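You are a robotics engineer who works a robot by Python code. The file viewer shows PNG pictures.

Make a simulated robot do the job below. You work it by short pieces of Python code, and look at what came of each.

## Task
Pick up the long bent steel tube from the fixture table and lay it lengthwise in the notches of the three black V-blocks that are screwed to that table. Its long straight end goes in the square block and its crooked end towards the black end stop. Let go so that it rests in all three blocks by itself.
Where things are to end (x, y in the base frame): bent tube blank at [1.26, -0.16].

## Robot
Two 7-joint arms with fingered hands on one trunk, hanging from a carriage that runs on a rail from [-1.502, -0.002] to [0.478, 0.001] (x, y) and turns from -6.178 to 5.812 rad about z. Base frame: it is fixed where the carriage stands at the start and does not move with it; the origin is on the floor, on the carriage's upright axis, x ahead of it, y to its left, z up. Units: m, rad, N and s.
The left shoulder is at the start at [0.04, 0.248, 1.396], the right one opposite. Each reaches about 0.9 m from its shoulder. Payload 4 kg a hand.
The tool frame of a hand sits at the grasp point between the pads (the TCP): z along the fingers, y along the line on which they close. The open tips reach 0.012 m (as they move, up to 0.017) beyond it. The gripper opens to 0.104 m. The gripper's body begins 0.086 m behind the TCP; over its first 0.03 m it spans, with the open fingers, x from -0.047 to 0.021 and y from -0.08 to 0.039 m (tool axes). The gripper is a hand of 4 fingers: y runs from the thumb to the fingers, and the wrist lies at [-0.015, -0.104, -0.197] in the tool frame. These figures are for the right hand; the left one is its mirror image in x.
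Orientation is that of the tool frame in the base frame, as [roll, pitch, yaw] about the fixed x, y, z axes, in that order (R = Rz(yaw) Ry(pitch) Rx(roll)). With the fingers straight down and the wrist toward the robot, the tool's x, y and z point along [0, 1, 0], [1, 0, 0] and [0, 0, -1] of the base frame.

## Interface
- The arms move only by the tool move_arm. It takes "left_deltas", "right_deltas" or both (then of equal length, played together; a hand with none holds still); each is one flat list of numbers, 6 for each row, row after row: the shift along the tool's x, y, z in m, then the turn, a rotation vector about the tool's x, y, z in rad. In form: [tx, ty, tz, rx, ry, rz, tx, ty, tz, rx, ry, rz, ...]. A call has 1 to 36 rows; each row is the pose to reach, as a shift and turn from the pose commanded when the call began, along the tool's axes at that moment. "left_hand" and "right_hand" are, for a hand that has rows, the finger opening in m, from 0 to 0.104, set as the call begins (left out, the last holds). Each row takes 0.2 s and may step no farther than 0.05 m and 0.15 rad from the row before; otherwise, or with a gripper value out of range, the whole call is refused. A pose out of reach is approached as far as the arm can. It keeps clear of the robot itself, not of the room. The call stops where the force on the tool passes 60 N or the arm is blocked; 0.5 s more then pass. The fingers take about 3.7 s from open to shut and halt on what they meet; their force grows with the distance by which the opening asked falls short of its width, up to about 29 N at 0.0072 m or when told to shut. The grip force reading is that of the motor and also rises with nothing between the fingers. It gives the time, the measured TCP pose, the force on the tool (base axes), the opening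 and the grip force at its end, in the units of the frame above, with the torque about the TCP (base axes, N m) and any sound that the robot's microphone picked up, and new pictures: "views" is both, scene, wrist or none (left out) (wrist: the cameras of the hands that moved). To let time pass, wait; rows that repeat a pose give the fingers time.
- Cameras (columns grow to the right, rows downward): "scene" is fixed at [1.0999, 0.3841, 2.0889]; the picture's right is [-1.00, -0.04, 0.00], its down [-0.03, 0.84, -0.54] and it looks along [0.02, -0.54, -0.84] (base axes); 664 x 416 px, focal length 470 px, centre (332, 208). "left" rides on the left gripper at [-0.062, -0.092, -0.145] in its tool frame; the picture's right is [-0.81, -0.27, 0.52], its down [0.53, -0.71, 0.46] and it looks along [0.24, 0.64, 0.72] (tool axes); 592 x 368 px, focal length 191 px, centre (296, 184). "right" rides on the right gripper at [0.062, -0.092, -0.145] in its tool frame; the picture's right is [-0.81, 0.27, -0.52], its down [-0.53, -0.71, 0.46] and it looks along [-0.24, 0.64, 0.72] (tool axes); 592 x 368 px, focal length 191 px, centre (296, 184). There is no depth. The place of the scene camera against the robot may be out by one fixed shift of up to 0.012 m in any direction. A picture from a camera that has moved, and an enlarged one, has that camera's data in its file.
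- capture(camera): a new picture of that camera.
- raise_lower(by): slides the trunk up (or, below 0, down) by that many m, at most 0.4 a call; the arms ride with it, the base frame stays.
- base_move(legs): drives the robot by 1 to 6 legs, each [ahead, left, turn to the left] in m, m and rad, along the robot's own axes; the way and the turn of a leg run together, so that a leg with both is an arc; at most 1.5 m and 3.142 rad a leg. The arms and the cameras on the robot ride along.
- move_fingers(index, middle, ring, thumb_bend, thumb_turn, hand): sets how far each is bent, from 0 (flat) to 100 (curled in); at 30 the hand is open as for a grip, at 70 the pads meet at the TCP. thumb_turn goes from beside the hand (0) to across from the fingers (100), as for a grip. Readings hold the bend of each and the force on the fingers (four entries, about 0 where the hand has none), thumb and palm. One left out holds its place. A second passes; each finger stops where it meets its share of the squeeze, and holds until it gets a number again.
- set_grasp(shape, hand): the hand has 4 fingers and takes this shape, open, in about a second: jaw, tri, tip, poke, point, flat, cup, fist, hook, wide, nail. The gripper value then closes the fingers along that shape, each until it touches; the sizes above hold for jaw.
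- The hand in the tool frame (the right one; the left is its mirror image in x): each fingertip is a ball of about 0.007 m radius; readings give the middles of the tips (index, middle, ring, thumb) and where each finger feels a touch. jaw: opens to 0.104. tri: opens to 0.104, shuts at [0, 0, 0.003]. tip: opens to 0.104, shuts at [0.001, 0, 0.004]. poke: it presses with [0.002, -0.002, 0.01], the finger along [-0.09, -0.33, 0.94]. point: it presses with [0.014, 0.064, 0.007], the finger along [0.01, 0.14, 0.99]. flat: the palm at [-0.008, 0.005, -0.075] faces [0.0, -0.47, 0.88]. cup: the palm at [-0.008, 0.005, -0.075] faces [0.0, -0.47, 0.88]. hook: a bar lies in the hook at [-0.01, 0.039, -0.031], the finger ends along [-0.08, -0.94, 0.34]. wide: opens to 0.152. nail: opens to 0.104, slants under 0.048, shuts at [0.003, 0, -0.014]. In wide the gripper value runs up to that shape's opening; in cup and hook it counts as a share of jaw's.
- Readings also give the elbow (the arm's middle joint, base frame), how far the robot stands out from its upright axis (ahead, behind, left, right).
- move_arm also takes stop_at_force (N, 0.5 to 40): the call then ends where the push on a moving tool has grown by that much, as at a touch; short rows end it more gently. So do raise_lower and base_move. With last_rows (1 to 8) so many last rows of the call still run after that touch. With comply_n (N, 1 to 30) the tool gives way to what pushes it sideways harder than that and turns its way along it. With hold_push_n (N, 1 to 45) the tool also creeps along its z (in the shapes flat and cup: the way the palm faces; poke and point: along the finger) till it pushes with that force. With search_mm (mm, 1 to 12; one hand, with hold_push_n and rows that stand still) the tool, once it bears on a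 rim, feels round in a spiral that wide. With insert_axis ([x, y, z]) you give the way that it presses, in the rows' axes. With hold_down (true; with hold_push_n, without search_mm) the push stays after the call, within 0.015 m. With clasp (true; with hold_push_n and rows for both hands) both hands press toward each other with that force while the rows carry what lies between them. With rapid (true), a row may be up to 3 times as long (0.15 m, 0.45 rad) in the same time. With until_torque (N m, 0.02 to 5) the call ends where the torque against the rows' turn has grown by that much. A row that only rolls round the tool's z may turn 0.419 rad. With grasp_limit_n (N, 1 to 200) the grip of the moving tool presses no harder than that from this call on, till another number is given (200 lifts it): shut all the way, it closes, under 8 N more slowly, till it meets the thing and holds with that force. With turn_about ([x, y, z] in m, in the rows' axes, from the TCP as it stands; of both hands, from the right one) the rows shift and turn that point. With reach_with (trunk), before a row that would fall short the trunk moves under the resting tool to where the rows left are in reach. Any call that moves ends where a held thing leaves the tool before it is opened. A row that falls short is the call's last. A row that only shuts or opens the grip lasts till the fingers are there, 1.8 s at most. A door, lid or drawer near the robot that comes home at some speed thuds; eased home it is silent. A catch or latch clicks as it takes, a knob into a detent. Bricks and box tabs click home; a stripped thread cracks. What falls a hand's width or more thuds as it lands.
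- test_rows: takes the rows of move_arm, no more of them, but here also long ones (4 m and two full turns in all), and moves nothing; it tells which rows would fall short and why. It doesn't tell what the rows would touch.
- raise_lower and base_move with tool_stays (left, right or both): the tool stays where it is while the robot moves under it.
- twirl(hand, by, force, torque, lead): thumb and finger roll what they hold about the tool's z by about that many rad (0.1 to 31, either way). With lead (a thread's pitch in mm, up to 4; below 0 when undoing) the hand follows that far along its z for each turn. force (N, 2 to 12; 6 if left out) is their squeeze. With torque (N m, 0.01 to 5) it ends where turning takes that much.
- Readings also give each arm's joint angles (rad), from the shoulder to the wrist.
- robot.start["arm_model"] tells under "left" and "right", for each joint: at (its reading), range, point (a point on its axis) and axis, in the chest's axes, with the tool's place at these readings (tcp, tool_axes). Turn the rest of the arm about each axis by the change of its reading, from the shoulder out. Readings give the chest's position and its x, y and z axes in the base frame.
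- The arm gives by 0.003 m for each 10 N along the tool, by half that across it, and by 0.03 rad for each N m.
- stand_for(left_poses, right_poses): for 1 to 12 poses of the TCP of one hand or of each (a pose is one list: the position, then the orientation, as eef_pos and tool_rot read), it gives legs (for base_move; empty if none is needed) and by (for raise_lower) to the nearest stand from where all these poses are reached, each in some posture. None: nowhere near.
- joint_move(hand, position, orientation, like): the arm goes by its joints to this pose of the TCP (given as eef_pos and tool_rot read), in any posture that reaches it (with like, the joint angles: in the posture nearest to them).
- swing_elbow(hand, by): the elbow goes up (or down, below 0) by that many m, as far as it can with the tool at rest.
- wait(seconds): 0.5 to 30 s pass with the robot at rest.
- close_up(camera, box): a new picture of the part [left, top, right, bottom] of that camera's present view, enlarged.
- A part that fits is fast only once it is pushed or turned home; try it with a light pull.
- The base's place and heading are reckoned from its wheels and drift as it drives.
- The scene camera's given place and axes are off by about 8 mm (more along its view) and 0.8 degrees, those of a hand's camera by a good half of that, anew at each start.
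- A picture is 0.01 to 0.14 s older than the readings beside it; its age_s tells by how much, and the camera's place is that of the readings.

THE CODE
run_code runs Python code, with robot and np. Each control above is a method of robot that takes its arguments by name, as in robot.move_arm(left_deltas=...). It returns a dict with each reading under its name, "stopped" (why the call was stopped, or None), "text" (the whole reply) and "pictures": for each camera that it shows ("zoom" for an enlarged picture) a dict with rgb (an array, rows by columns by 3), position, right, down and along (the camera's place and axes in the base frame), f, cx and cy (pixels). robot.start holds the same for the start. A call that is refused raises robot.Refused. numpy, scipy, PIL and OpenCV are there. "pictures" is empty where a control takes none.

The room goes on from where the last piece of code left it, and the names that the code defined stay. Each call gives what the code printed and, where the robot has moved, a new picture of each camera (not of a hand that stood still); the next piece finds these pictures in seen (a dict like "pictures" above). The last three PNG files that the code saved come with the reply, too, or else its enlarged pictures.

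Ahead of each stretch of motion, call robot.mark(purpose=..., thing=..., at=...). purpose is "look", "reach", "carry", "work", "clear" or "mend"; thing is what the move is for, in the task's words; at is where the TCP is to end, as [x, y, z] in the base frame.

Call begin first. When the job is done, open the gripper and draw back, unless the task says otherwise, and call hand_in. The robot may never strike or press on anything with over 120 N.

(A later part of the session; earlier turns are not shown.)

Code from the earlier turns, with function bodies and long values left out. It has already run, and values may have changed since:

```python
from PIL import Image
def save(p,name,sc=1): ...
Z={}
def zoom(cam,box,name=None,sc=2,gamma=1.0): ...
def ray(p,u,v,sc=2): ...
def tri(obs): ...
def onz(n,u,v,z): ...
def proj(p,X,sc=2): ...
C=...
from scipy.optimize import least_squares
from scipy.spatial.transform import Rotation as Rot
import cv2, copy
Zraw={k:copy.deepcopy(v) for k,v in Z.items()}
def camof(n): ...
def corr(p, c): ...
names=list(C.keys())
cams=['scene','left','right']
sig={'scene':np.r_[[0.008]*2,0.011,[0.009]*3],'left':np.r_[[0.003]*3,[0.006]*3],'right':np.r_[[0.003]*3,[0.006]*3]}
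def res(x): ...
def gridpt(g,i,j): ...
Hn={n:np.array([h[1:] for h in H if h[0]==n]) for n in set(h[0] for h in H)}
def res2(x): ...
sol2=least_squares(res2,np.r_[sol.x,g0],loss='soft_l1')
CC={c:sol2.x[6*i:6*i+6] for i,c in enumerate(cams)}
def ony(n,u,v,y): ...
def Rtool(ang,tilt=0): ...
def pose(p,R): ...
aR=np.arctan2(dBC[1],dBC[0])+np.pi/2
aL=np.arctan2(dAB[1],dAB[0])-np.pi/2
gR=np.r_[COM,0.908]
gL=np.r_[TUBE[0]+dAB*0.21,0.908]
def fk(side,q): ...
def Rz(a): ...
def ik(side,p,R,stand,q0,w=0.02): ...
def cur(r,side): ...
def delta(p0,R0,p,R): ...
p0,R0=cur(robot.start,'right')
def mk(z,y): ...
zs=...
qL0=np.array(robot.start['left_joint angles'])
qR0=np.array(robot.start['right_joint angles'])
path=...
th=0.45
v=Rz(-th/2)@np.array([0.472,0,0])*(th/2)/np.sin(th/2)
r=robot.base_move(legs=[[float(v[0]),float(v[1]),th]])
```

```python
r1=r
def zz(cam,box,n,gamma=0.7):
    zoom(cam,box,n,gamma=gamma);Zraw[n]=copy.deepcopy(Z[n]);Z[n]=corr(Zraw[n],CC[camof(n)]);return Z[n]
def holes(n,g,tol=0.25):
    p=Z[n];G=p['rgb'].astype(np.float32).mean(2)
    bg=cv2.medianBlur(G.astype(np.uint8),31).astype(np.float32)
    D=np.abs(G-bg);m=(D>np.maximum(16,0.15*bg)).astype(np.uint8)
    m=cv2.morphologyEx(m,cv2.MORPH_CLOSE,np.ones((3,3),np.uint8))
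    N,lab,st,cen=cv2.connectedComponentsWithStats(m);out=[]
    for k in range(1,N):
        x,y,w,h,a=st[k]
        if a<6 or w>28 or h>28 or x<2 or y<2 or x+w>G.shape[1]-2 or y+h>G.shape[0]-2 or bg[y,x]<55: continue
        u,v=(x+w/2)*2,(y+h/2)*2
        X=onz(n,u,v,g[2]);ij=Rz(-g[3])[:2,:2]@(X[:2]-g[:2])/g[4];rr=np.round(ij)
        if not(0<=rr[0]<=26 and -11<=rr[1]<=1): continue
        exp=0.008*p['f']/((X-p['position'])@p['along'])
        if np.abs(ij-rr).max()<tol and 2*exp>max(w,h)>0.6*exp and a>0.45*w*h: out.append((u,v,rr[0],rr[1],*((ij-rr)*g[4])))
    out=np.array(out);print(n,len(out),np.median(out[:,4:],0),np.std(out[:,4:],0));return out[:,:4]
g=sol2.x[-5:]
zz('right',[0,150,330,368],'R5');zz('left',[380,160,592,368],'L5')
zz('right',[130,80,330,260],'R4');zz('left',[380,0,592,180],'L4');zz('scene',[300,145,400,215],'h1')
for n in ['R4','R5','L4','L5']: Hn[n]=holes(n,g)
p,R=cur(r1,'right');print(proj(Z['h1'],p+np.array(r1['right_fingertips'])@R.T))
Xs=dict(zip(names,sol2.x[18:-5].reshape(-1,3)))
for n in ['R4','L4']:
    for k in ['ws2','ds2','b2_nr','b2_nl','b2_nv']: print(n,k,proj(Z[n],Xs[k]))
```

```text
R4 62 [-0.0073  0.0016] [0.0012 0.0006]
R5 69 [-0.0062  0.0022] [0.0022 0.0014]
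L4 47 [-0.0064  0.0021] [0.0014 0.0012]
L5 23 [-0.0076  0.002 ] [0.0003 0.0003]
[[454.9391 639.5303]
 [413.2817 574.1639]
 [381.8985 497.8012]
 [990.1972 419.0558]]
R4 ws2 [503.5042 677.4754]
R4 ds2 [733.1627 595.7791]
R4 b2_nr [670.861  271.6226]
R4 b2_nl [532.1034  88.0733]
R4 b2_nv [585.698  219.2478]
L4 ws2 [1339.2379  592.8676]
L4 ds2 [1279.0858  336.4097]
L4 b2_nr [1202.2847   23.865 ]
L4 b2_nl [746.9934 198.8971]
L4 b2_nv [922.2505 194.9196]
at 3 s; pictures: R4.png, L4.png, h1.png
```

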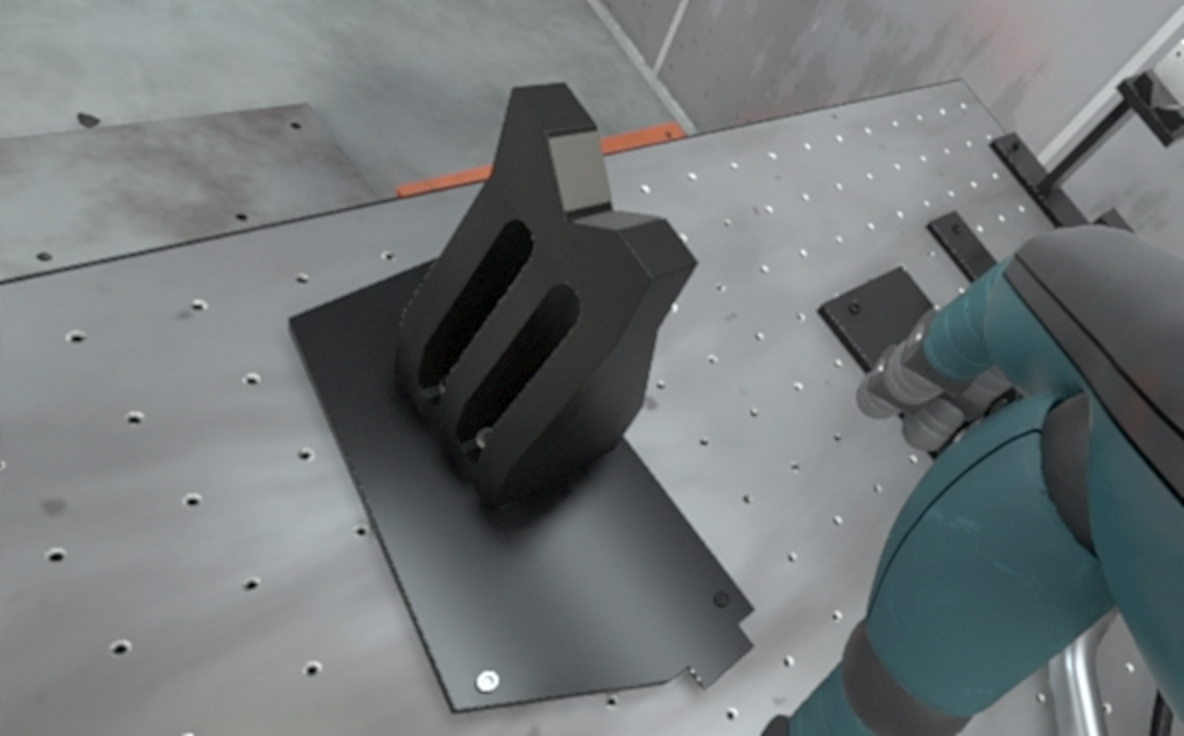

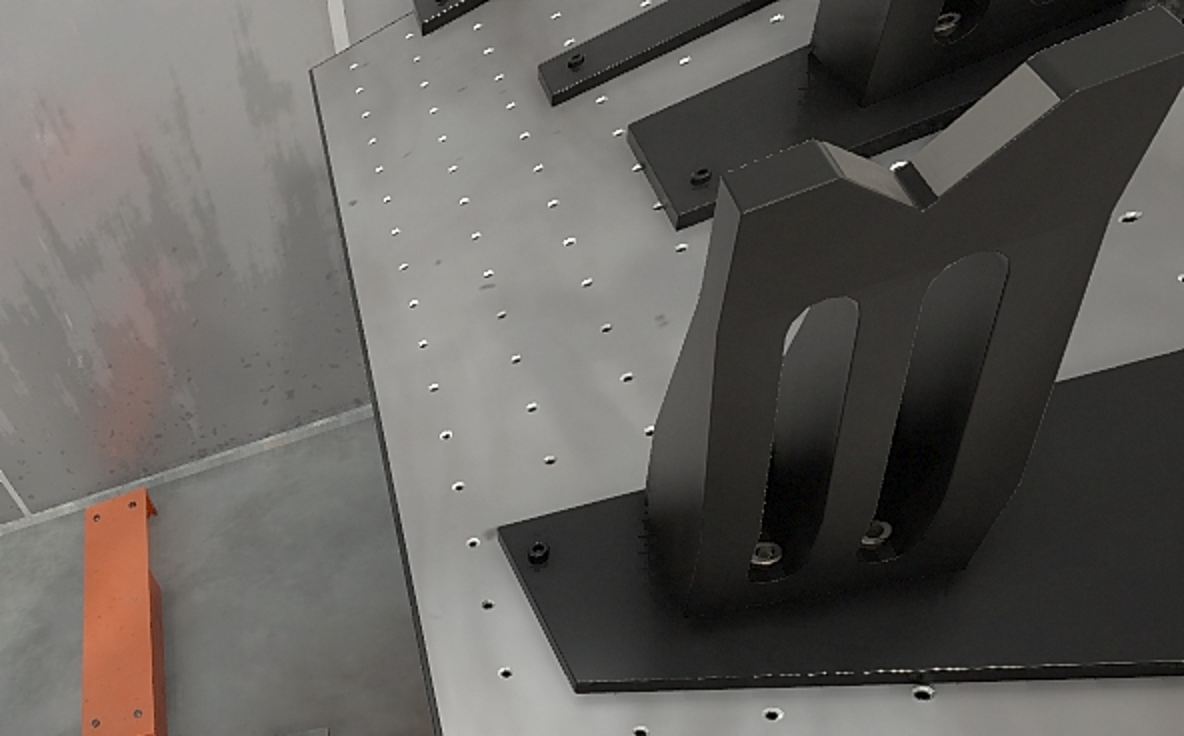

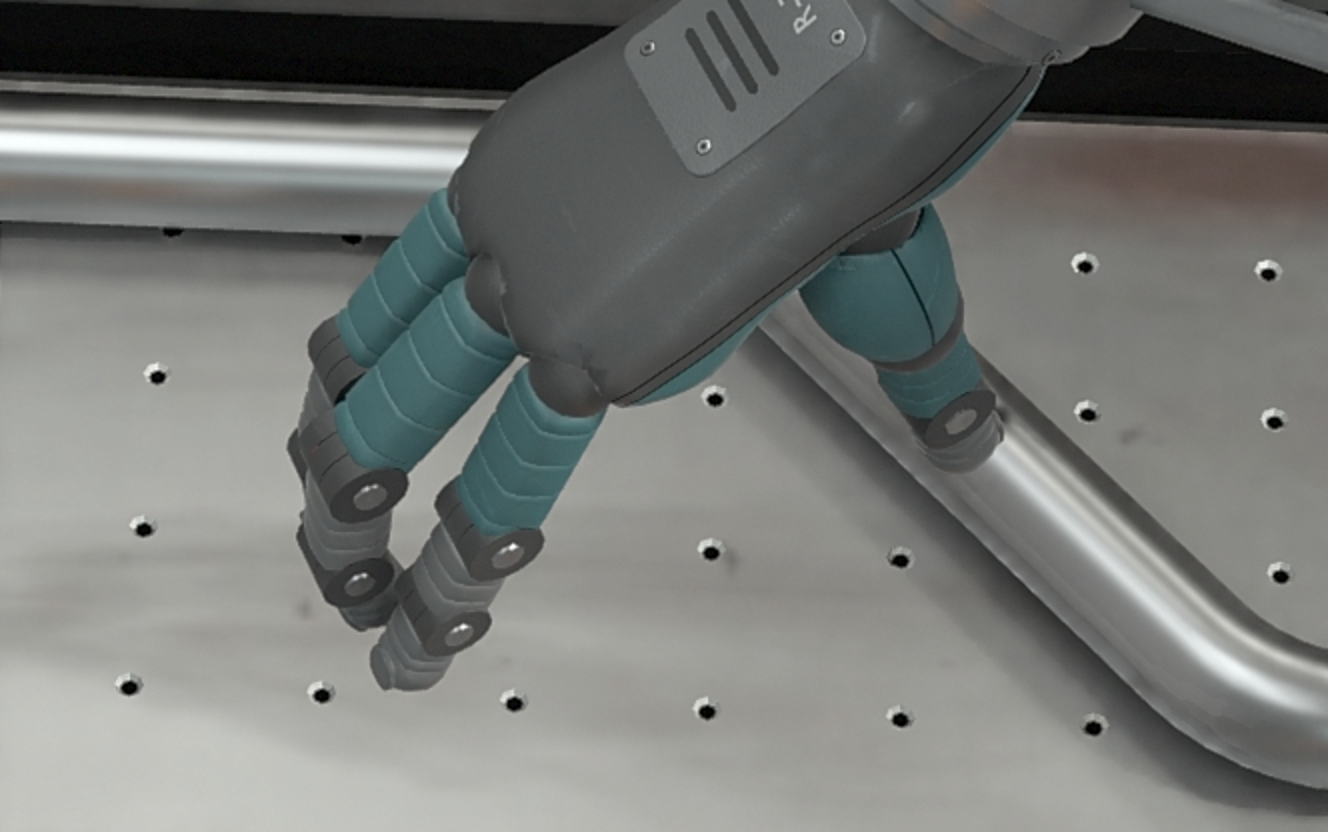

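```python
C['ws2']+=[('R4',487,680)];C['ds2']+=[('R4',721,598)]
C['b2_nr']+=[('R4',654,278)];C['b2_nl']+=[('R4',513,88),('L4',741,212)]
C['b2_fr']=[('b2',563,168),('R4',697,262),('L4',1160,5)]
C['b2_fl']=[('b2',537,431),('R4',565,82),('L4',720,177)]
C['ds2b']=[('b2',525,772),('L4',538,548)]
C['b2_nv']=[('b2',620,329),('R4',569,220),('L4',923,210)]
names=list(C.keys())
START=set(['L1','L2','L3','R1','R2','Lstop','Rend','R0','L0'])
p,R=cur(r1,'right');ft=p+np.array(r1['right_fingertips'])@R.T
FIX=[('h1',ft[0],(412,655)),('h1',ft[1],(372,592)),('h1',ft[3],(957,437))]
GROUP={n:('S' if camof(n)=='scene' else camof(n)+('0' if n in START else '1')) for n in Zraw}
sig['scene']=np.r_[[0.008]*2,0.014,[0.009]*3]
def build(x,groups):
    cc={c:x[6*i:6*i+6] for i,c in enumerate(cams)};off=x[18:21];g=x[21:26]
    gg={k:x[26+6*i:32+6*i] for i,k in enumerate(groups)}
    X=x[26+6*len(groups):].reshape(-1,3);Q={}
    for n in GROUP:
        q=corr(Zraw[n],cc[camof(n)]+gg.get(GROUP[n],0))
        if n in START:
            Rr=Rz(off[2]);q['position']=Rr@q['position']+[off[0],off[1],0]
            for a in ['right','down','along']:q[a]=Rr@q[a]
        Q[n]=q
    return cc,off,g,gg,X,Q
def BA():
    groups=sorted(set(GROUP.values())-{'S'})
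    def f(x):
        cc,off,g,gg,X,Q=build(x,groups);r=[]
        for k,Xk in zip(names,X):
            for n,u,v in C[k]: r+=list((proj(Q[n],Xk)-[u,v])/2.5)
        for n,A in Hn.items(): r+=list(((proj(Q[n],gridpt(g,A[:,2],A[:,3]))-A[:,:2])/3).ravel())
        for n,Xf,uv in FIX: r+=list((proj(Q[n],Xf)-uv)/10)
        for c in cams:r+=list(cc[c]/sig[c])
        for k in groups:r+=list(gg[k]/np.r_[[0.001]*3,[0.002]*3])
        r+=list(off/[0.008,0.003,0.006])
        return np.array(r)
    x0=np.r_[np.concatenate([CC[c] for c in cams]),0,0,0,g,np.zeros(6*len(groups)),np.array([tri(C[k])[0] for k in names]).ravel()]
    s=least_squares(f,x0,loss='soft_l1',x_scale=0.005)
    return build(s.x,groups),s
(CC,off,g,gg,X,Q),s=BA();Z.update(Q);Xs=dict(zip(names,X))
print(CC,off,g,gg,np.median(np.abs(s.fun)))
for k in Xs:print(k,Xs[k])
def tubefit():
    zc=g[2]+0.017
    T=[onz(n,u,v,zc) for n,u,v in [('t1',1160,433),('t2',668,544),('t2',278,171),('t3',700,231),('t3',372,473)]]
    T.append(onz('Rend',497,422,zc));T=np.array(T)
    L=np.linalg.norm(np.diff(T,axis=0),axis=1)
    return T,((T[1:]+T[:-1])/2*L[:,None]).sum(0)/L.sum()
T0,COM=tubefit();print(T0,COM)
```

```text
{'scene': array([-0.0001, -0.0041,  0.0237, -0.0012,  0.0045, -0.004 ]), 'left': array([ 0.0015,  0.0004, -0.001 , -0.0053, -0.0037, -0.0022]), 'right': array([ 0.0053,  0.0009, -0.0075,  0.0002,  0.0026,  0.0061])} [-0.0075  0.0015  0.0006] [ 0.5784 -0.0065  0.8952 -0.0049  0.0484] {'left0': array([-0.0003,  0.0002, -0.0003, -0.0001,  0.0003, -0.0003]), 'left1': array([ 0.0005, -0.0002,  0.0002, -0.0003, -0.0007,  0.    ]), 'right0': array([ 0.    ,  0.0001,  0.0003, -0.0002,  0.0004,  0.0003]), 'right1': array([ 0.0003, -0.    , -0.0008,  0.0002, -0.0001,  0.0002])} 0.14707689701488866
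b1_nr [ 0.6694 -0.1153  1.1102]
b1_nre [ 0.6707 -0.0973  1.1106]
b1_nv [ 0.6717 -0.0687  1.0836]
b1_nle [ 0.673  -0.0391  1.1104]
b1_nl [ 0.6732 -0.0219  1.1103]
b1_fr [ 0.7572 -0.1181  1.1106]
b1_fre [ 0.7585 -0.1005  1.1103]
b1_fv [ 0.7588 -0.0718  1.0818]
b1_fle [ 0.7598 -0.0419  1.1101]
b1_fl [ 0.7606 -0.0246  1.11  ]
tie [ 0.5691 -0.2529  0.9074]
ws2 [ 1.0639 -0.206   0.9118]
ws1 [ 0.6186 -0.0129  0.9128]
ds2 [ 1.1896 -0.2448  0.9088]
ds3 [ 1.4274 -0.3478  0.9098]
b2_nr [ 1.1419 -0.1327  1.1058]
b2_nl [ 1.1452 -0.039   1.1048]
b2_nv [ 1.1442 -0.0859  1.0813]
b3_nr [ 1.4758 -0.3003  1.1019]
b3_nl [ 1.4758 -0.2009  1.1024]
b3_nv [ 1.4771 -0.251   1.0804]
b2_fr [ 1.1649 -0.1333  1.105 ]
b2_fl [ 1.1679 -0.0392  1.1045]
ds2b [1.1757 0.0119 0.9162]
[[ 0.4058 -0.3722  0.9122]
 [ 0.9239 -0.3889  0.9122]
 [ 1.0646 -0.5498  0.9122]
 [ 1.2814 -0.5509  0.9122]
 [ 1.3892 -0.4342  0.9122]
 [ 1.5015 -0.4345  0.9122]] [ 0.972  -0.4458  0.9122]
at 3 s; pictures: none, as the robot has not moved
```

```python
from scipy.interpolate import CubicSpline, PchipInterpolator
from scipy.spatial.transform import Slerp
def rows_path(p0,R0,way,R1,n,hold=0):
    P=np.array([p0]+[np.asarray(w,float) for w in way]);d=np.r_[0,np.cumsum(np.maximum(1e-6,np.linalg.norm(np.diff(P,axis=0),axis=1)))];d/=d[-1]
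    f=PchipInterpolator(d,P);sl=Slerp([0,1],Rot.from_matrix([R0,R1]));out=[]
    for k in list(range(1,n+1))+[n]*hold:
        t=k/n;s=min(1,0.75*(3*t*t-2*t**3)+0.25*t)
        out+=delta(p0,R0,f(s),sl(s).as_matrix())
    return out
def show(r,side='right'):
    print('stopped',r['stopped'],'t',r['time_s'])
    for l in r['text'].split('\n'):
        if not l.startswith('left') and not l.startswith('chest axes') and not l.startswith('stands'): print(l)
d=T0[2]-T0[1];d/=np.linalg.norm(d);aR=np.arctan2(d[1],d[0])+np.pi/2;RG=Rtool(aR)
G=T0[1]+d*((COM-T0[1])@d)+0.003*RG[:,0];print(G,aR)
p,R=cur(r1,'right')
rows=rows_path(p,R,[[G[0]+0.012,G[1]+0.02,1.04],[G[0],G[1],0.972]],RG,11)
t=robot.test_rows(right_deltas=rows);print(t['text'])
if t['text'].startswith('every'):
    robot.mark(purpose='reach',thing='long bent steel tube',at=[float(a) for a in G])
    r=robot.move_arm(right_deltas=rows,right_hand=0.066);show(r)
```

```text
[ 0.971  -0.4427  0.9122] 0.7183125247371878
every row is in reach
right fingertips at the last pose, as now bent (base frame): [[1.011, -0.4, 0.968], [1.023, -0.412, 0.968], [1.034, -0.425, 0.972], [0.926, -0.481, 0.969]]
stopped None t 5.6
time_s: 5.6
right_eef_pos: [0.9721, -0.4438, 0.971]
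right_tool_rot: [3.14, -0.002, 2.286]
right_force: [-0.2, 0.2, -1.4]
right_wrist_torque: [0.01, -0.01, -0.02]
right_gripper_width: 0.0664
right_grip_force: 0.0
right_shape: jaw
right_bend: [45.0, 45.0, 45.0, 44.0, 99.0]
right_finger forces: [0.1, 0.2, 0.0, 0.0, 0.0, 0.0]
right_fingertips: [[0.006, 0.0402, 0.0028], [-0.0119, 0.0396, 0.0036], [-0.0268, 0.0411, 0.0011], [-0.0002, -0.0405, 0.0031]]
right_joint angles: [0.115, 1.927, -1.309, 1.717, 0.705, 0.436, 0.747]
right_elbow: [0.7444, -0.4897, 1.4844]
right joints allow a turn about the tool's z of: [0.349, -4.887]
trunk travel left (down, up): [-0.518, 0.245]
robot x, y, heading: [0.4687, 0.0021, 0.448]
chest position: [0.4673, 0.0008, 1.3971]
at 6 s; pictures: scene, right
```

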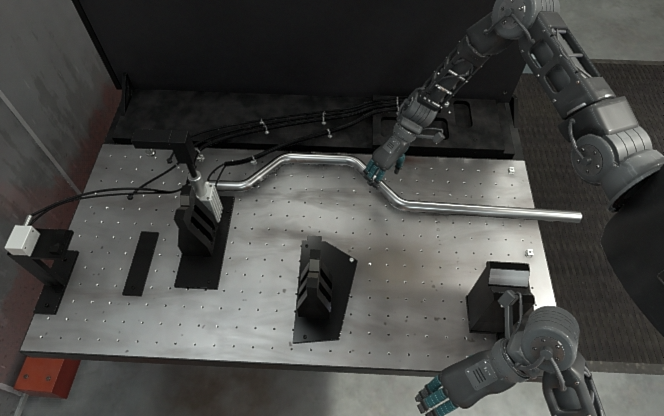

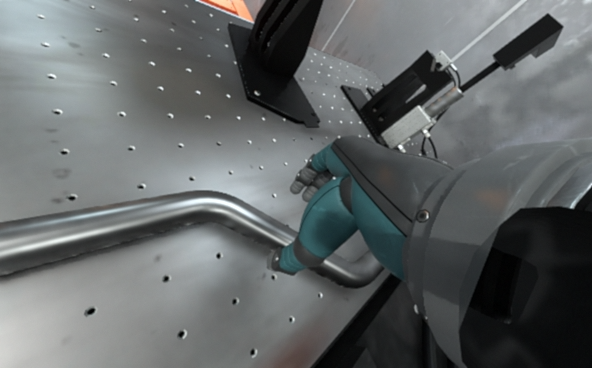

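```python
r2=r;CMD=(np.array([G[0],G[1],0.972]),RG)
from PIL import ImageDraw
def overlay(n,pts=[],lines=[]):
    im=Image.open(n+'.png').convert('RGB');dr=ImageDraw.Draw(im)
    for u,v in (proj(Z[n],np.array(pts)) if len(pts) else []): dr.ellipse([u-4,v-4,u+4,v+4],outline=(255,0,0),width=2)
    for l in lines: dr.line([tuple(a) for a in proj(Z[n],np.array(l))],fill=(255,255,0),width=1)
    im.save(n+'.png')
zz('right',[20,0,340,200],'R6');zz('right',[120,130,420,330],'R7');zz('scene',[340,135,440,215],'h2')
for n in ['R6','R7']: Hn[n]=holes(n,g);GROUP[n]='right2'
GROUP['h2']='S'
p,R=cur(r2,'right');ft=p+np.array(r2['right_fingertips'])@R.T
overlay('R7',ft,[T0[1:3]]);overlay('h2',ft,[T0])
```

```text
R6 64 [0.0044 0.0024] [0.0021 0.0016]
R7 25 [0.0045 0.002 ] [0.0021 0.0017]
at 6 s; pictures: R6.png, R7.png, h2.png
```

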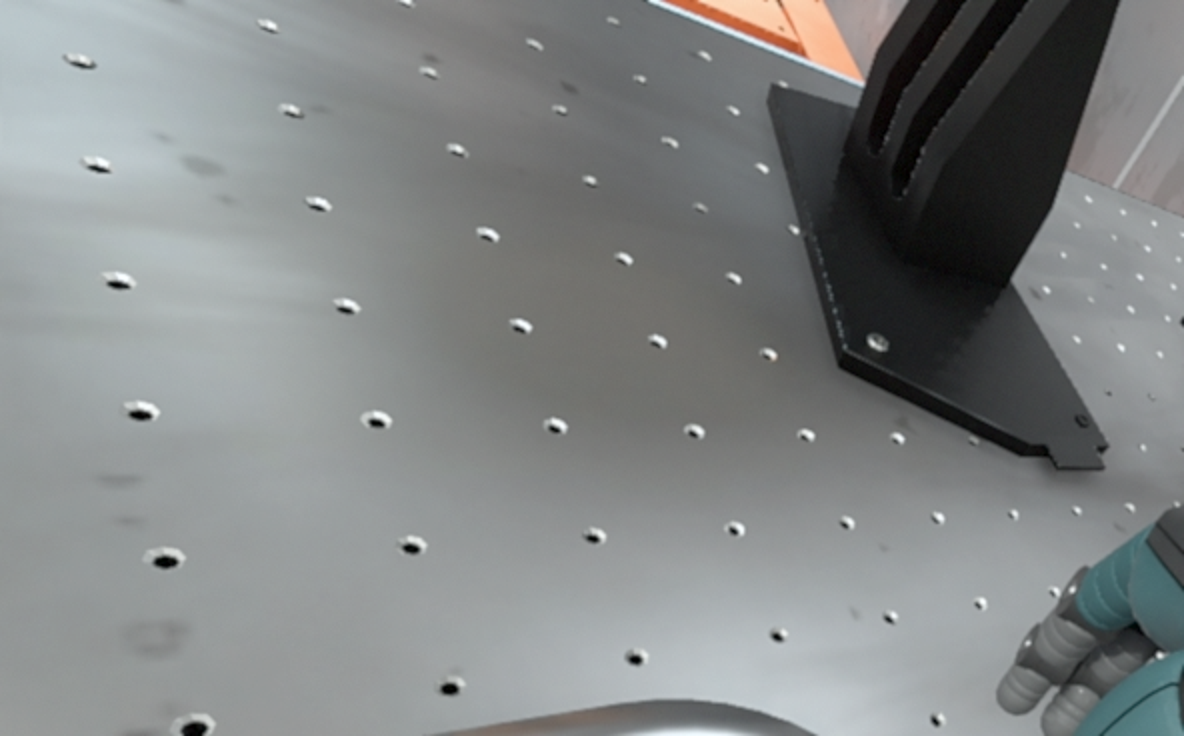

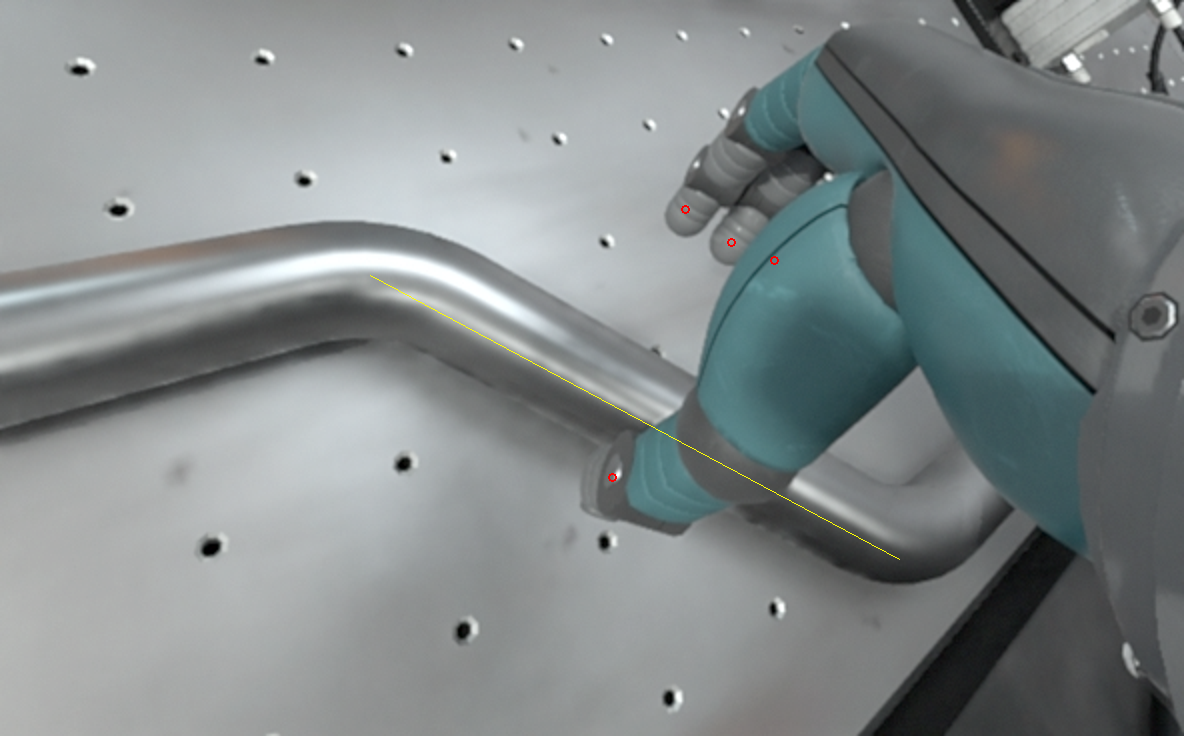

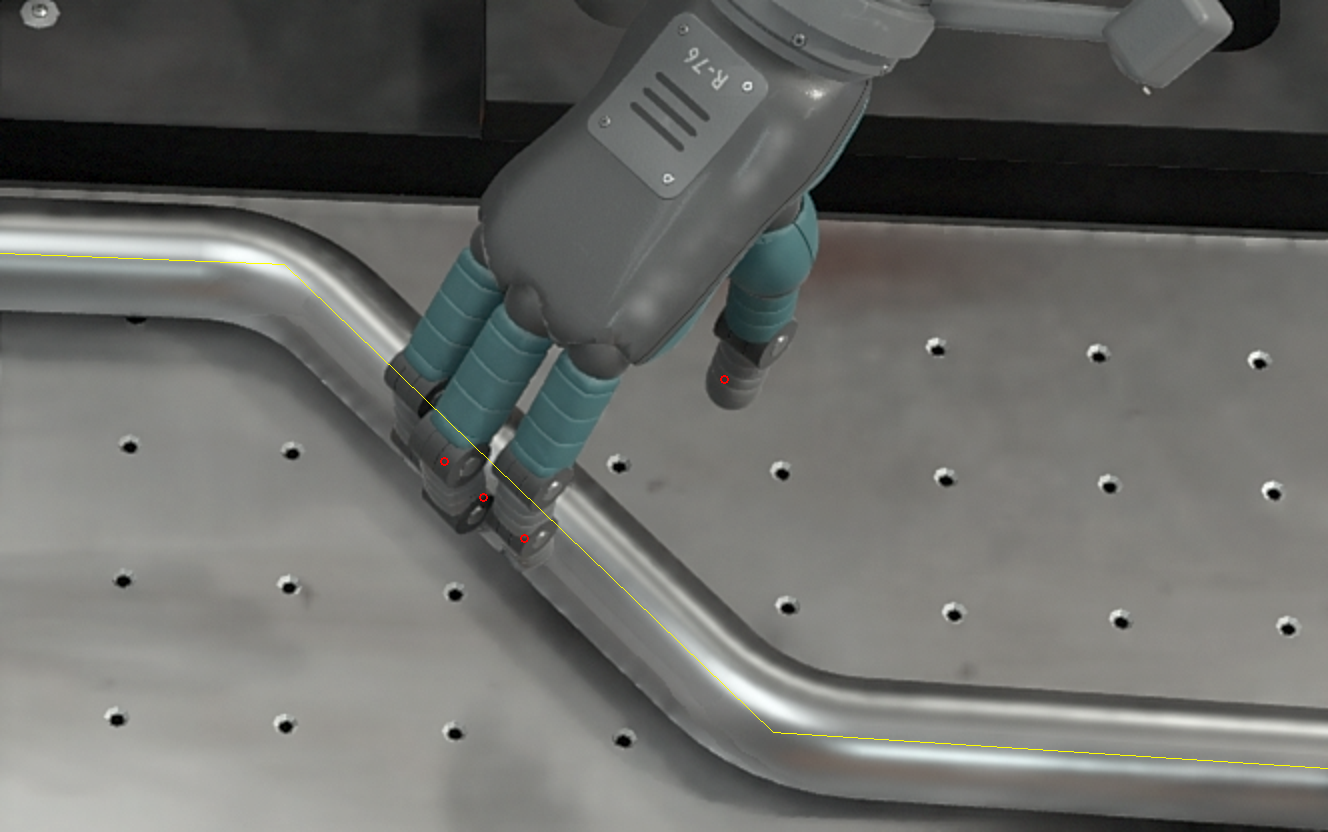

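```python
FIX+=[('h2',ft[3],(731,383)),('R7',ft[0],(686,215)),('R7',ft[1],(731,245))]
C['ws2']+=[('R6',877,342)];C['ds2']+=[('R6',1082,419)]
(CC,off,g,gg,X,Q),s=BA();Z.update(Q);Xs=dict(zip(names,X))
print(CC,off,g,gg,np.median(np.abs(s.fun)))
for k in ['b1_nv','b1_fv','b2_nv','b3_nv']:print(k,Xs[k])
T0,COM=tubefit();print(T0,COM)
for n,Xf,uv in FIX: print(n,proj(Z[n],Xf)-uv)
```

```text
{'scene': array([ 0.0023, -0.004 ,  0.0301, -0.0011,  0.0025, -0.007 ]), 'left': array([ 0.0028, -0.0009, -0.0021, -0.007 , -0.005 , -0.0047]), 'right': array([ 0.0049, -0.0005, -0.0082,  0.0025,  0.0021,  0.0036])} [-0.0014  0.001   0.001 ] [ 0.582  -0.0087  0.8999 -0.0013  0.048 ] {'left0': array([-0.0003,  0.0003, -0.0005, -0.0001,  0.0003, -0.0001]), 'left1': array([ 0.0007, -0.0005,  0.0002, -0.0004, -0.0008, -0.0003]), 'right0': array([ 0.0001, -0.    ,  0.0006, -0.0007, -0.    ,  0.0004]), 'right1': array([ 0.0009, -0.0004, -0.0001, -0.0001, -0.0006,  0.0001]), 'right2': array([-0.0006,  0.0003, -0.0013,  0.0011,  0.0009, -0.0001])} 0.15198345076316855
b1_nv [ 0.6748 -0.0701  1.0867]
b1_fv [ 0.7611 -0.0728  1.0849]
b2_nv [ 1.1432 -0.0854  1.0844]
b3_nv [ 1.4739 -0.2479  1.0835]
[[ 0.4123 -0.3718  0.9169]
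 [ 0.9259 -0.3865  0.9169]
 [ 1.066  -0.5456  0.9169]
 [ 1.2809 -0.5458  0.9169]
 [ 1.3874 -0.4298  0.9169]
 [ 1.4992 -0.4298  0.9169]] [ 0.9741 -0.4428  0.9169]
h1 [ 3.5094 -2.6976]
h1 [ 2.2582 -5.3766]
h1 [-3.5144 -4.9633]
h2 [-0.69  -2.838]
R7 [2.966  0.5632]
R7 [2.7115 3.2275]
at 6 s; pictures: none, as the robot has not moved
```

```python
d=T0[2]-T0[1];d/=np.linalg.norm(d);aR=np.arctan2(d[1],d[0])+np.pi/2;RG=Rtool(aR)
G=T0[1]+d*((COM-T0[1])@d)+0.003*RG[:,0]-0.001*RG[:,1];G[2]=0.9125;print(G)
def go(way,R1,n,hold=0,**kw):
    global CMD
    rows=rows_path(CMD[0],CMD[1],way,R1,n,hold)
    t=robot.test_rows(right_deltas=rows)
    if not t['text'].startswith('every'): print('NOT MOVED',t['text']);return None
    r=robot.move_arm(right_deltas=rows,**kw)
    CMD=(np.array(way[-1],float),R1) if not r['stopped'] else cur(r,'right')
    show(r);return r
robot.mark(purpose='reach',thing='long bent steel tube',at=[float(a) for a in G])
r=go([[G[0],G[1],0.94],G],RG,8,stop_at_force=5)
zz('right',[120,130,420,330],'R8');zz('scene',[340,135,440,215],'h3')
```

```text
[ 0.9721 -0.4405  0.9125]
stopped None t 8.5
time_s: 8.5
right_eef_pos: [0.9714, -0.4403, 0.9117]
right_tool_rot: [3.14, -0.002, 2.285]
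right_force: [-0.3, -0.5, -0.3]
right_wrist_torque: [-0.01, 0.0, 0.01]
right_gripper_width: 0.0664
right_grip_force: 0.0
right_shape: jaw
right_bend: [45.0, 45.0, 45.0, 44.0, 99.0]
right_finger forces: [0.0, 0.1, 0.1, 0.0, 0.0, 0.1]
right_fingertips: [[0.006, 0.0402, 0.0028], [-0.0119, 0.0396, 0.0036], [-0.0268, 0.0411, 0.0011], [-0.0002, -0.0405, 0.0031]]
right_joint angles: [0.129, 1.758, -1.333, 1.593, 0.728, 0.412, 0.674]
right_elbow: [0.7568, -0.4997, 1.4256]
right joints allow a turn about the tool's z of: [0.175, -4.712]
trunk travel left (down, up): [-0.518, 0.245]
robot x, y, heading: [0.4687, 0.0021, 0.448]
chest position: [0.4672, 0.0009, 1.3971]
at 8 s; pictures: scene, right, R8.png, h3.png
```

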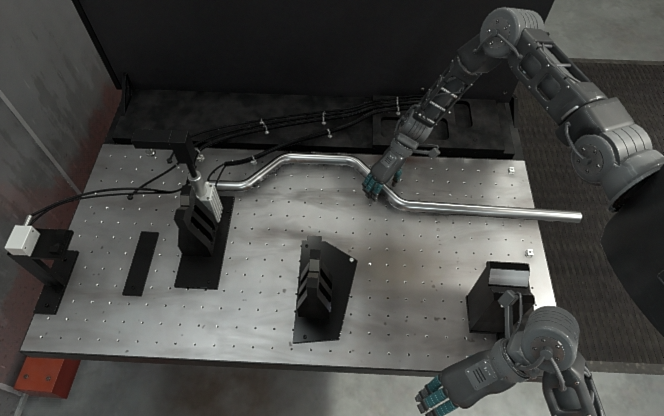

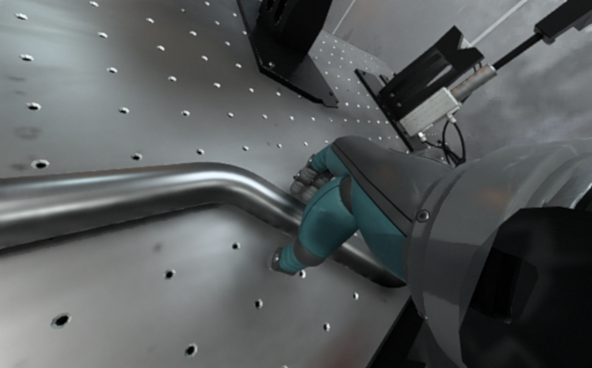

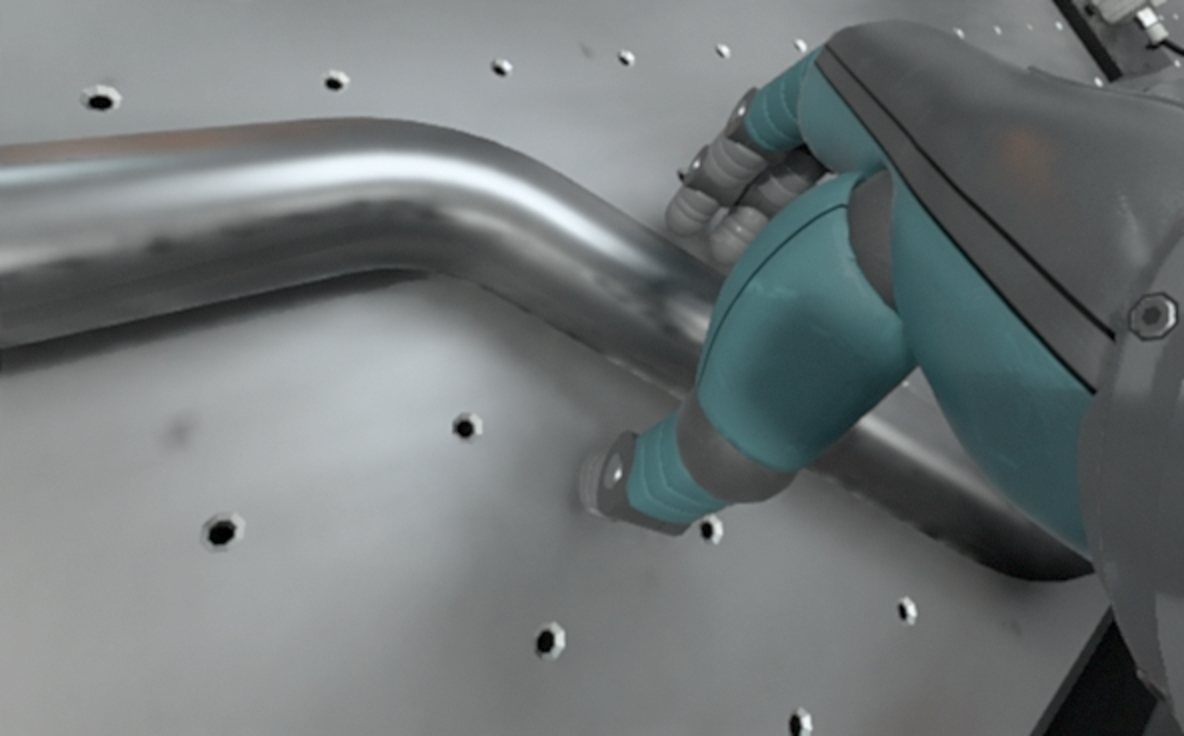

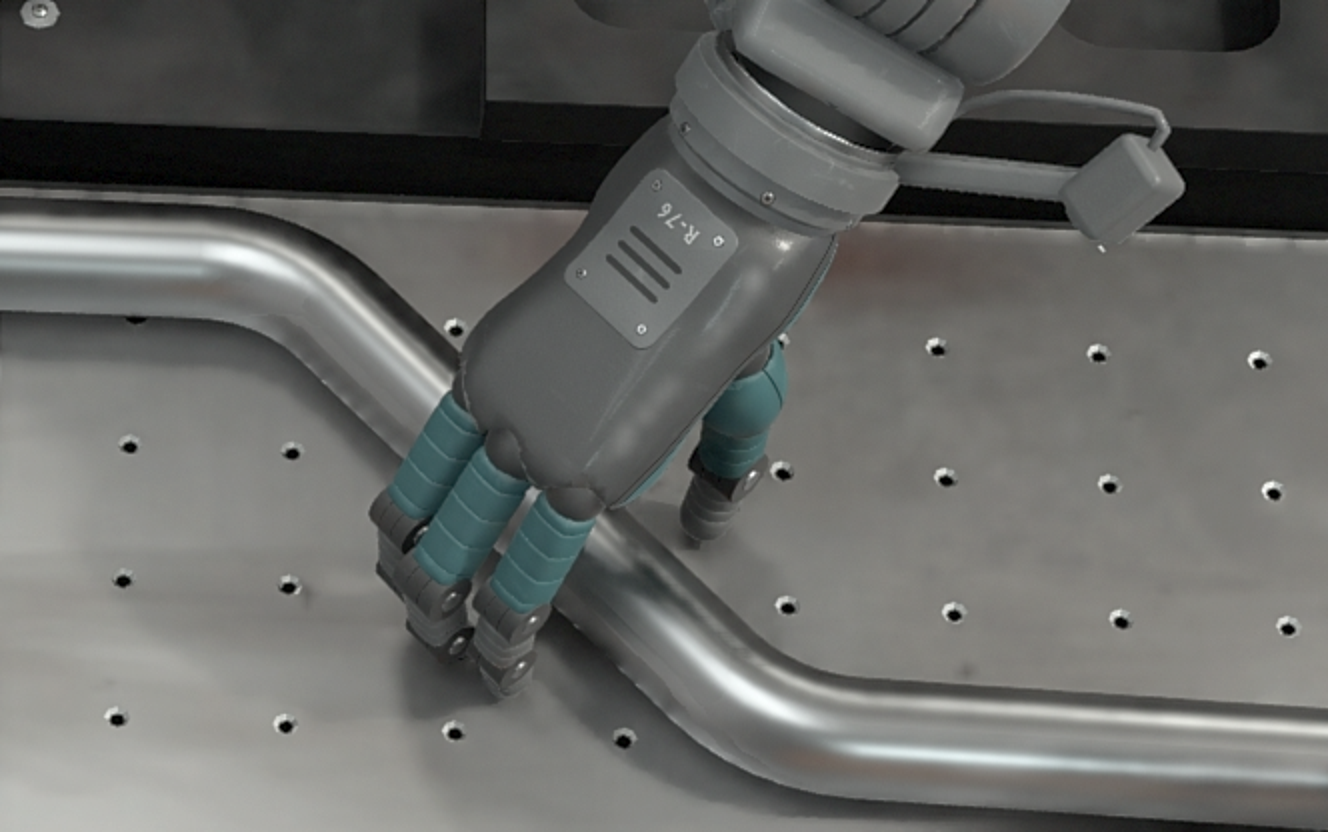

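```python
zz('right',[20,0,340,200],'R9')
for n in ['R8','R9']: Hn[n]=holes(n,g);GROUP[n]='right3'
GROUP['h3']='S'
(CC,off,g,gg,X,Q),s=BA();Z.update(Q);Xs=dict(zip(names,X));T0,COM=tubefit();print(g,COM)
robot.mark(purpose='reach',thing='long bent steel tube',at=[float(a) for a in G])
r=robot.move_arm(right_deltas=[0.0]*6,right_hand=0.0);show(r)
zz('right',[120,130,420,330],'R10');zz('scene',[340,135,440,215],'h4');overlay('h4',[],[T0])
```

```text
R8 14 [ 0.0007 -0.0009] [0.0019 0.0014]
R9 42 [ 0.0005 -0.0008] [0.001  0.0008]
[ 0.5819 -0.0088  0.8999 -0.001   0.048 ] [ 0.9743 -0.4427  0.9169]
stopped None t 10.8
time_s: 10.8
right_eef_pos: [0.9741, -0.4394, 0.911]
right_tool_rot: [3.14, -0.002, 2.287]
right_force: [1.0, 0.7, 0.1]
right_mean force: [0.42, 0.2, 0.14]
right_wrist_torque: [0.0, 0.04, 0.1]
right_gripper_width: 0.0213
right_grip_force: 29.1
right_shape: jaw
right_bend: [61.0, 61.0, 60.0, 60.0, 100.0]
right_finger forces: [19.2, 12.1, 3.8, 0.1, 36.7, 0.0]
right_fingertips: [[0.0073, 0.0185, 0.0038], [-0.0112, 0.019, 0.004], [-0.0268, 0.0211, 0.0002], [0.0009, -0.0203, 0.0029]]
right_touch: [[0.008, 0.0149, 0.0049], [-0.0102, 0.0154, 0.0038], [-0.0274, 0.0163, -0.0015], [0.0013, -0.0181, 0.0025]]
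right_joint angles: [0.127, 1.756, -1.33, 1.59, 0.721, 0.414, 0.677]
right_elbow: [0.7541, -0.4976, 1.4272]
right joints allow a turn about the tool's z of: [0.175, -4.712]
trunk travel left (down, up): [-0.518, 0.245]
robot x, y, heading: [0.4687, 0.0021, 0.448]
chest position: [0.4675, 0.0009, 1.3971]
at 11 s; pictures: scene, right, R9.png, R10.png, h4.png
```

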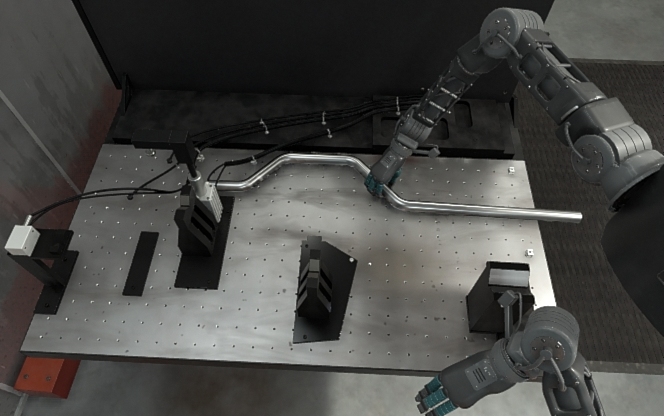

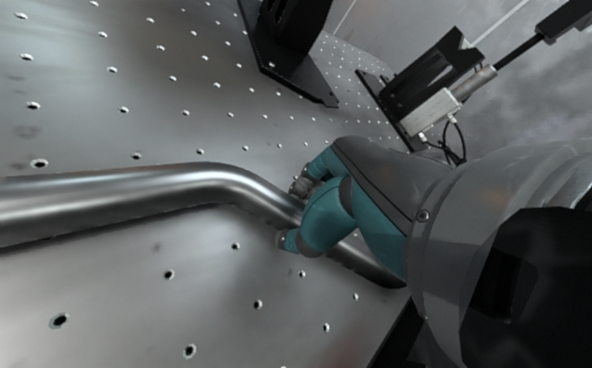

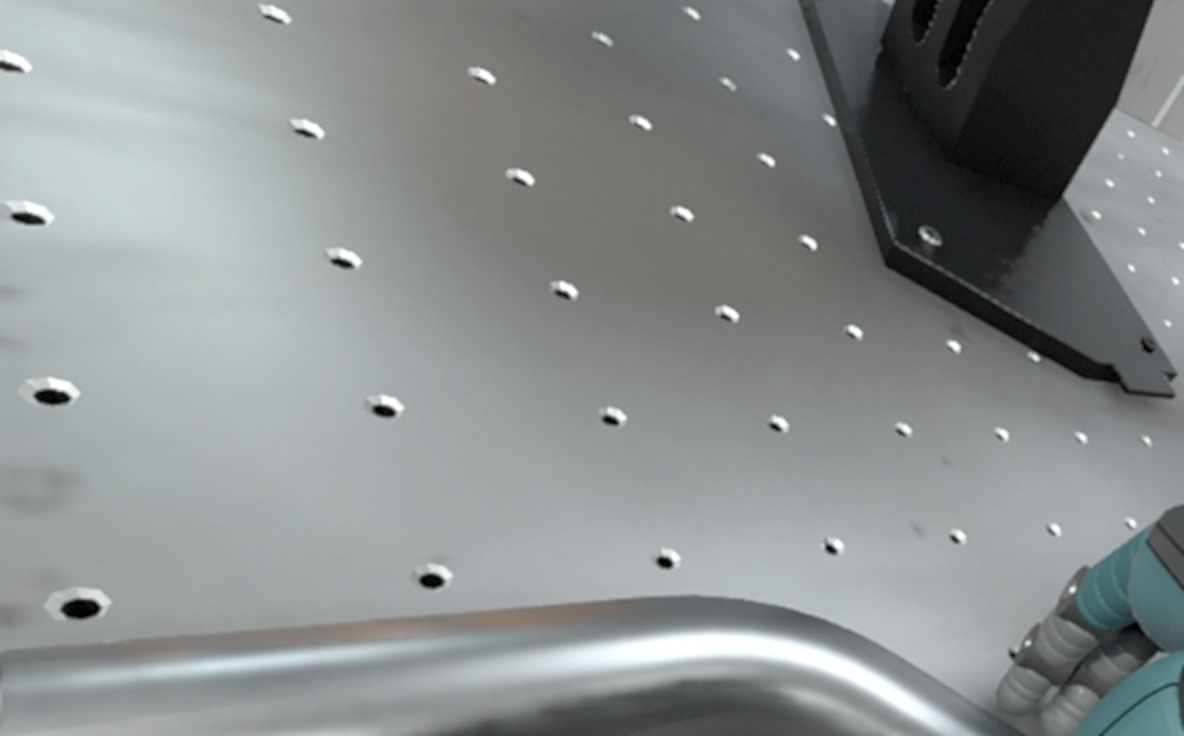

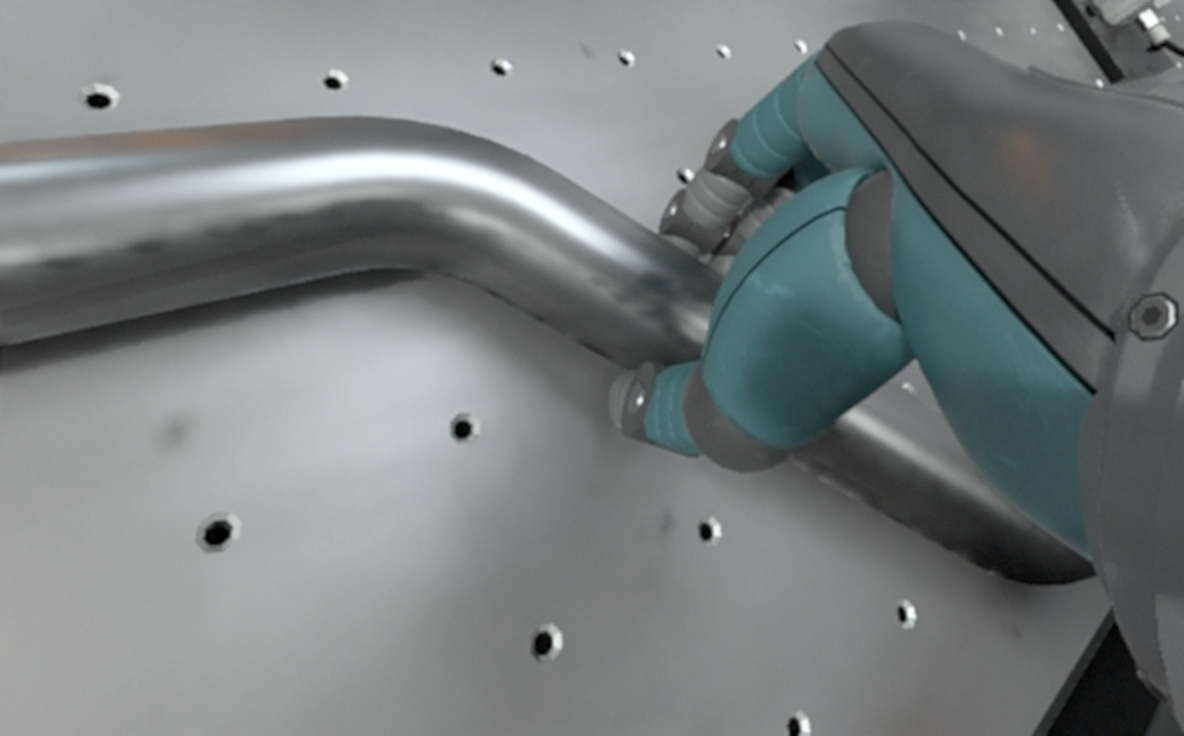

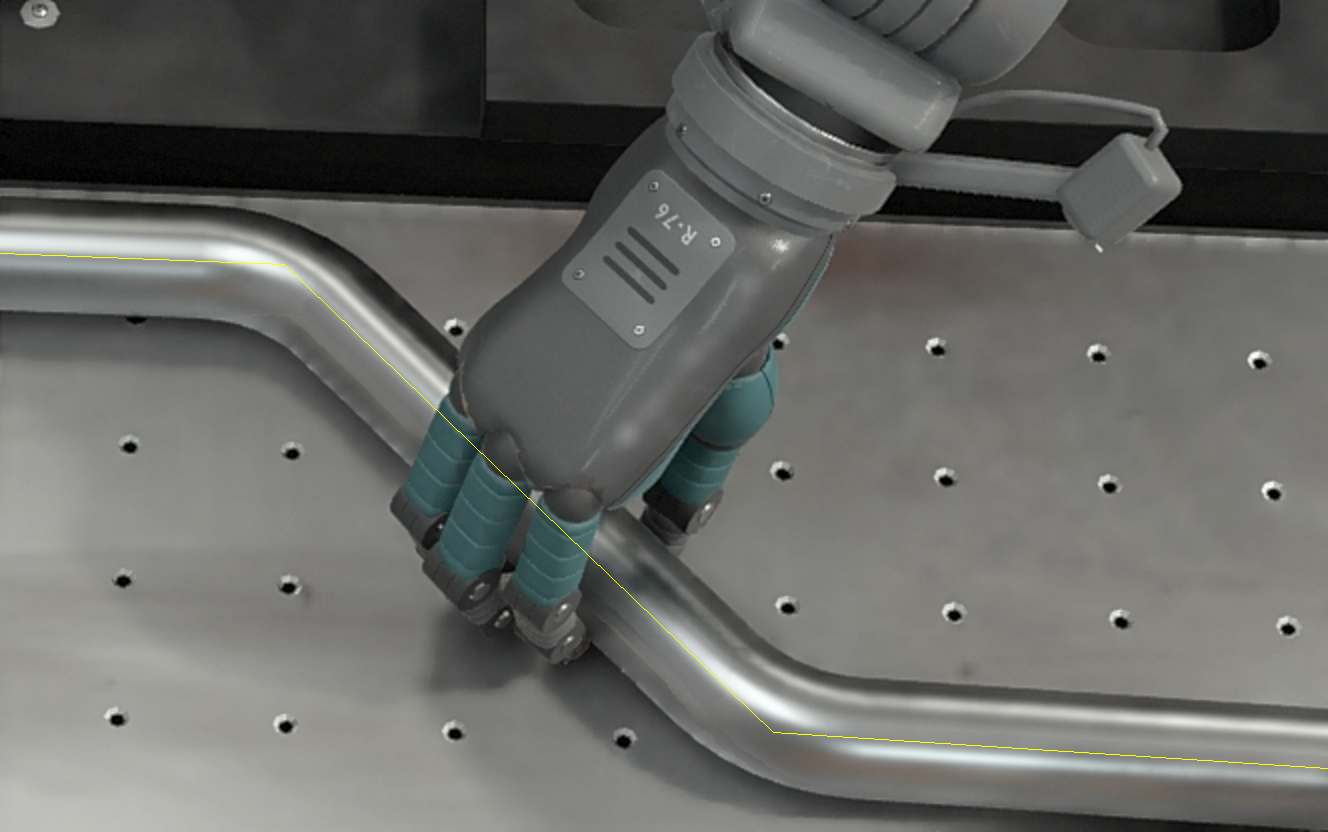

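```python
rG=r
robot.mark(purpose='carry',thing='long bent steel tube',at=[1.263,-0.143,1.10])
r=go([G+[-0.001,0,0.008],G+[-0.008,0,0.014]],RG,5)
zz('scene',[440,165,600,265],'u1',0.8);zz('scene',[200,130,360,230],'u3',0.8)
p,R=cur(r,'right');pG,RGm=cur(rG,'right')
Tn=(T0-pG)@RGm@R.T+p
overlay('u1',[],[Tn]);overlay('u3',[],[Tn])
```

```text
stopped None t 12.3
time_s: 12.3
right_eef_pos: [0.9624, -0.4392, 0.926]
right_tool_rot: [3.14, -0.004, 2.289]
right_force: [0.4, -0.2, -13.9]
right_wrist_torque: [0.12, 0.02, 0.12]
right_gripper_width: 0.0202
right_grip_force: 28.8
right_shape: jaw
right_bend: [62.0, 61.0, 61.0, 60.0, 100.0]
right_finger forces: [14.8, 9.6, 3.5, 0.0, 27.9, 0.1]
right_fingertips: [[0.0065, 0.0183, 0.0041], [-0.0109, 0.018, 0.0036], [-0.0275, 0.0197, 0.0002], [0.0009, -0.0209, 0.0026]]
right_touch: [[0.006, 0.0143, 0.0017], [-0.0115, 0.0139, 0.0019], [-0.0266, 0.0145, -0.0019], [0.0008, -0.0172, 0.001]]
right_joint angles: [0.14, 1.808, -1.356, 1.648, 0.759, 0.419, 0.644]
right_elbow: [0.7509, -0.4984, 1.4455]
right joints allow a turn about the tool's z of: [0.175, -4.712]
trunk travel left (down, up): [-0.518, 0.245]
robot x, y, heading: [0.4687, 0.0021, 0.448]
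chest position: [0.466, 0.001, 1.3957]
at 12 s; pictures: scene, right, u1.png, u3.png
```

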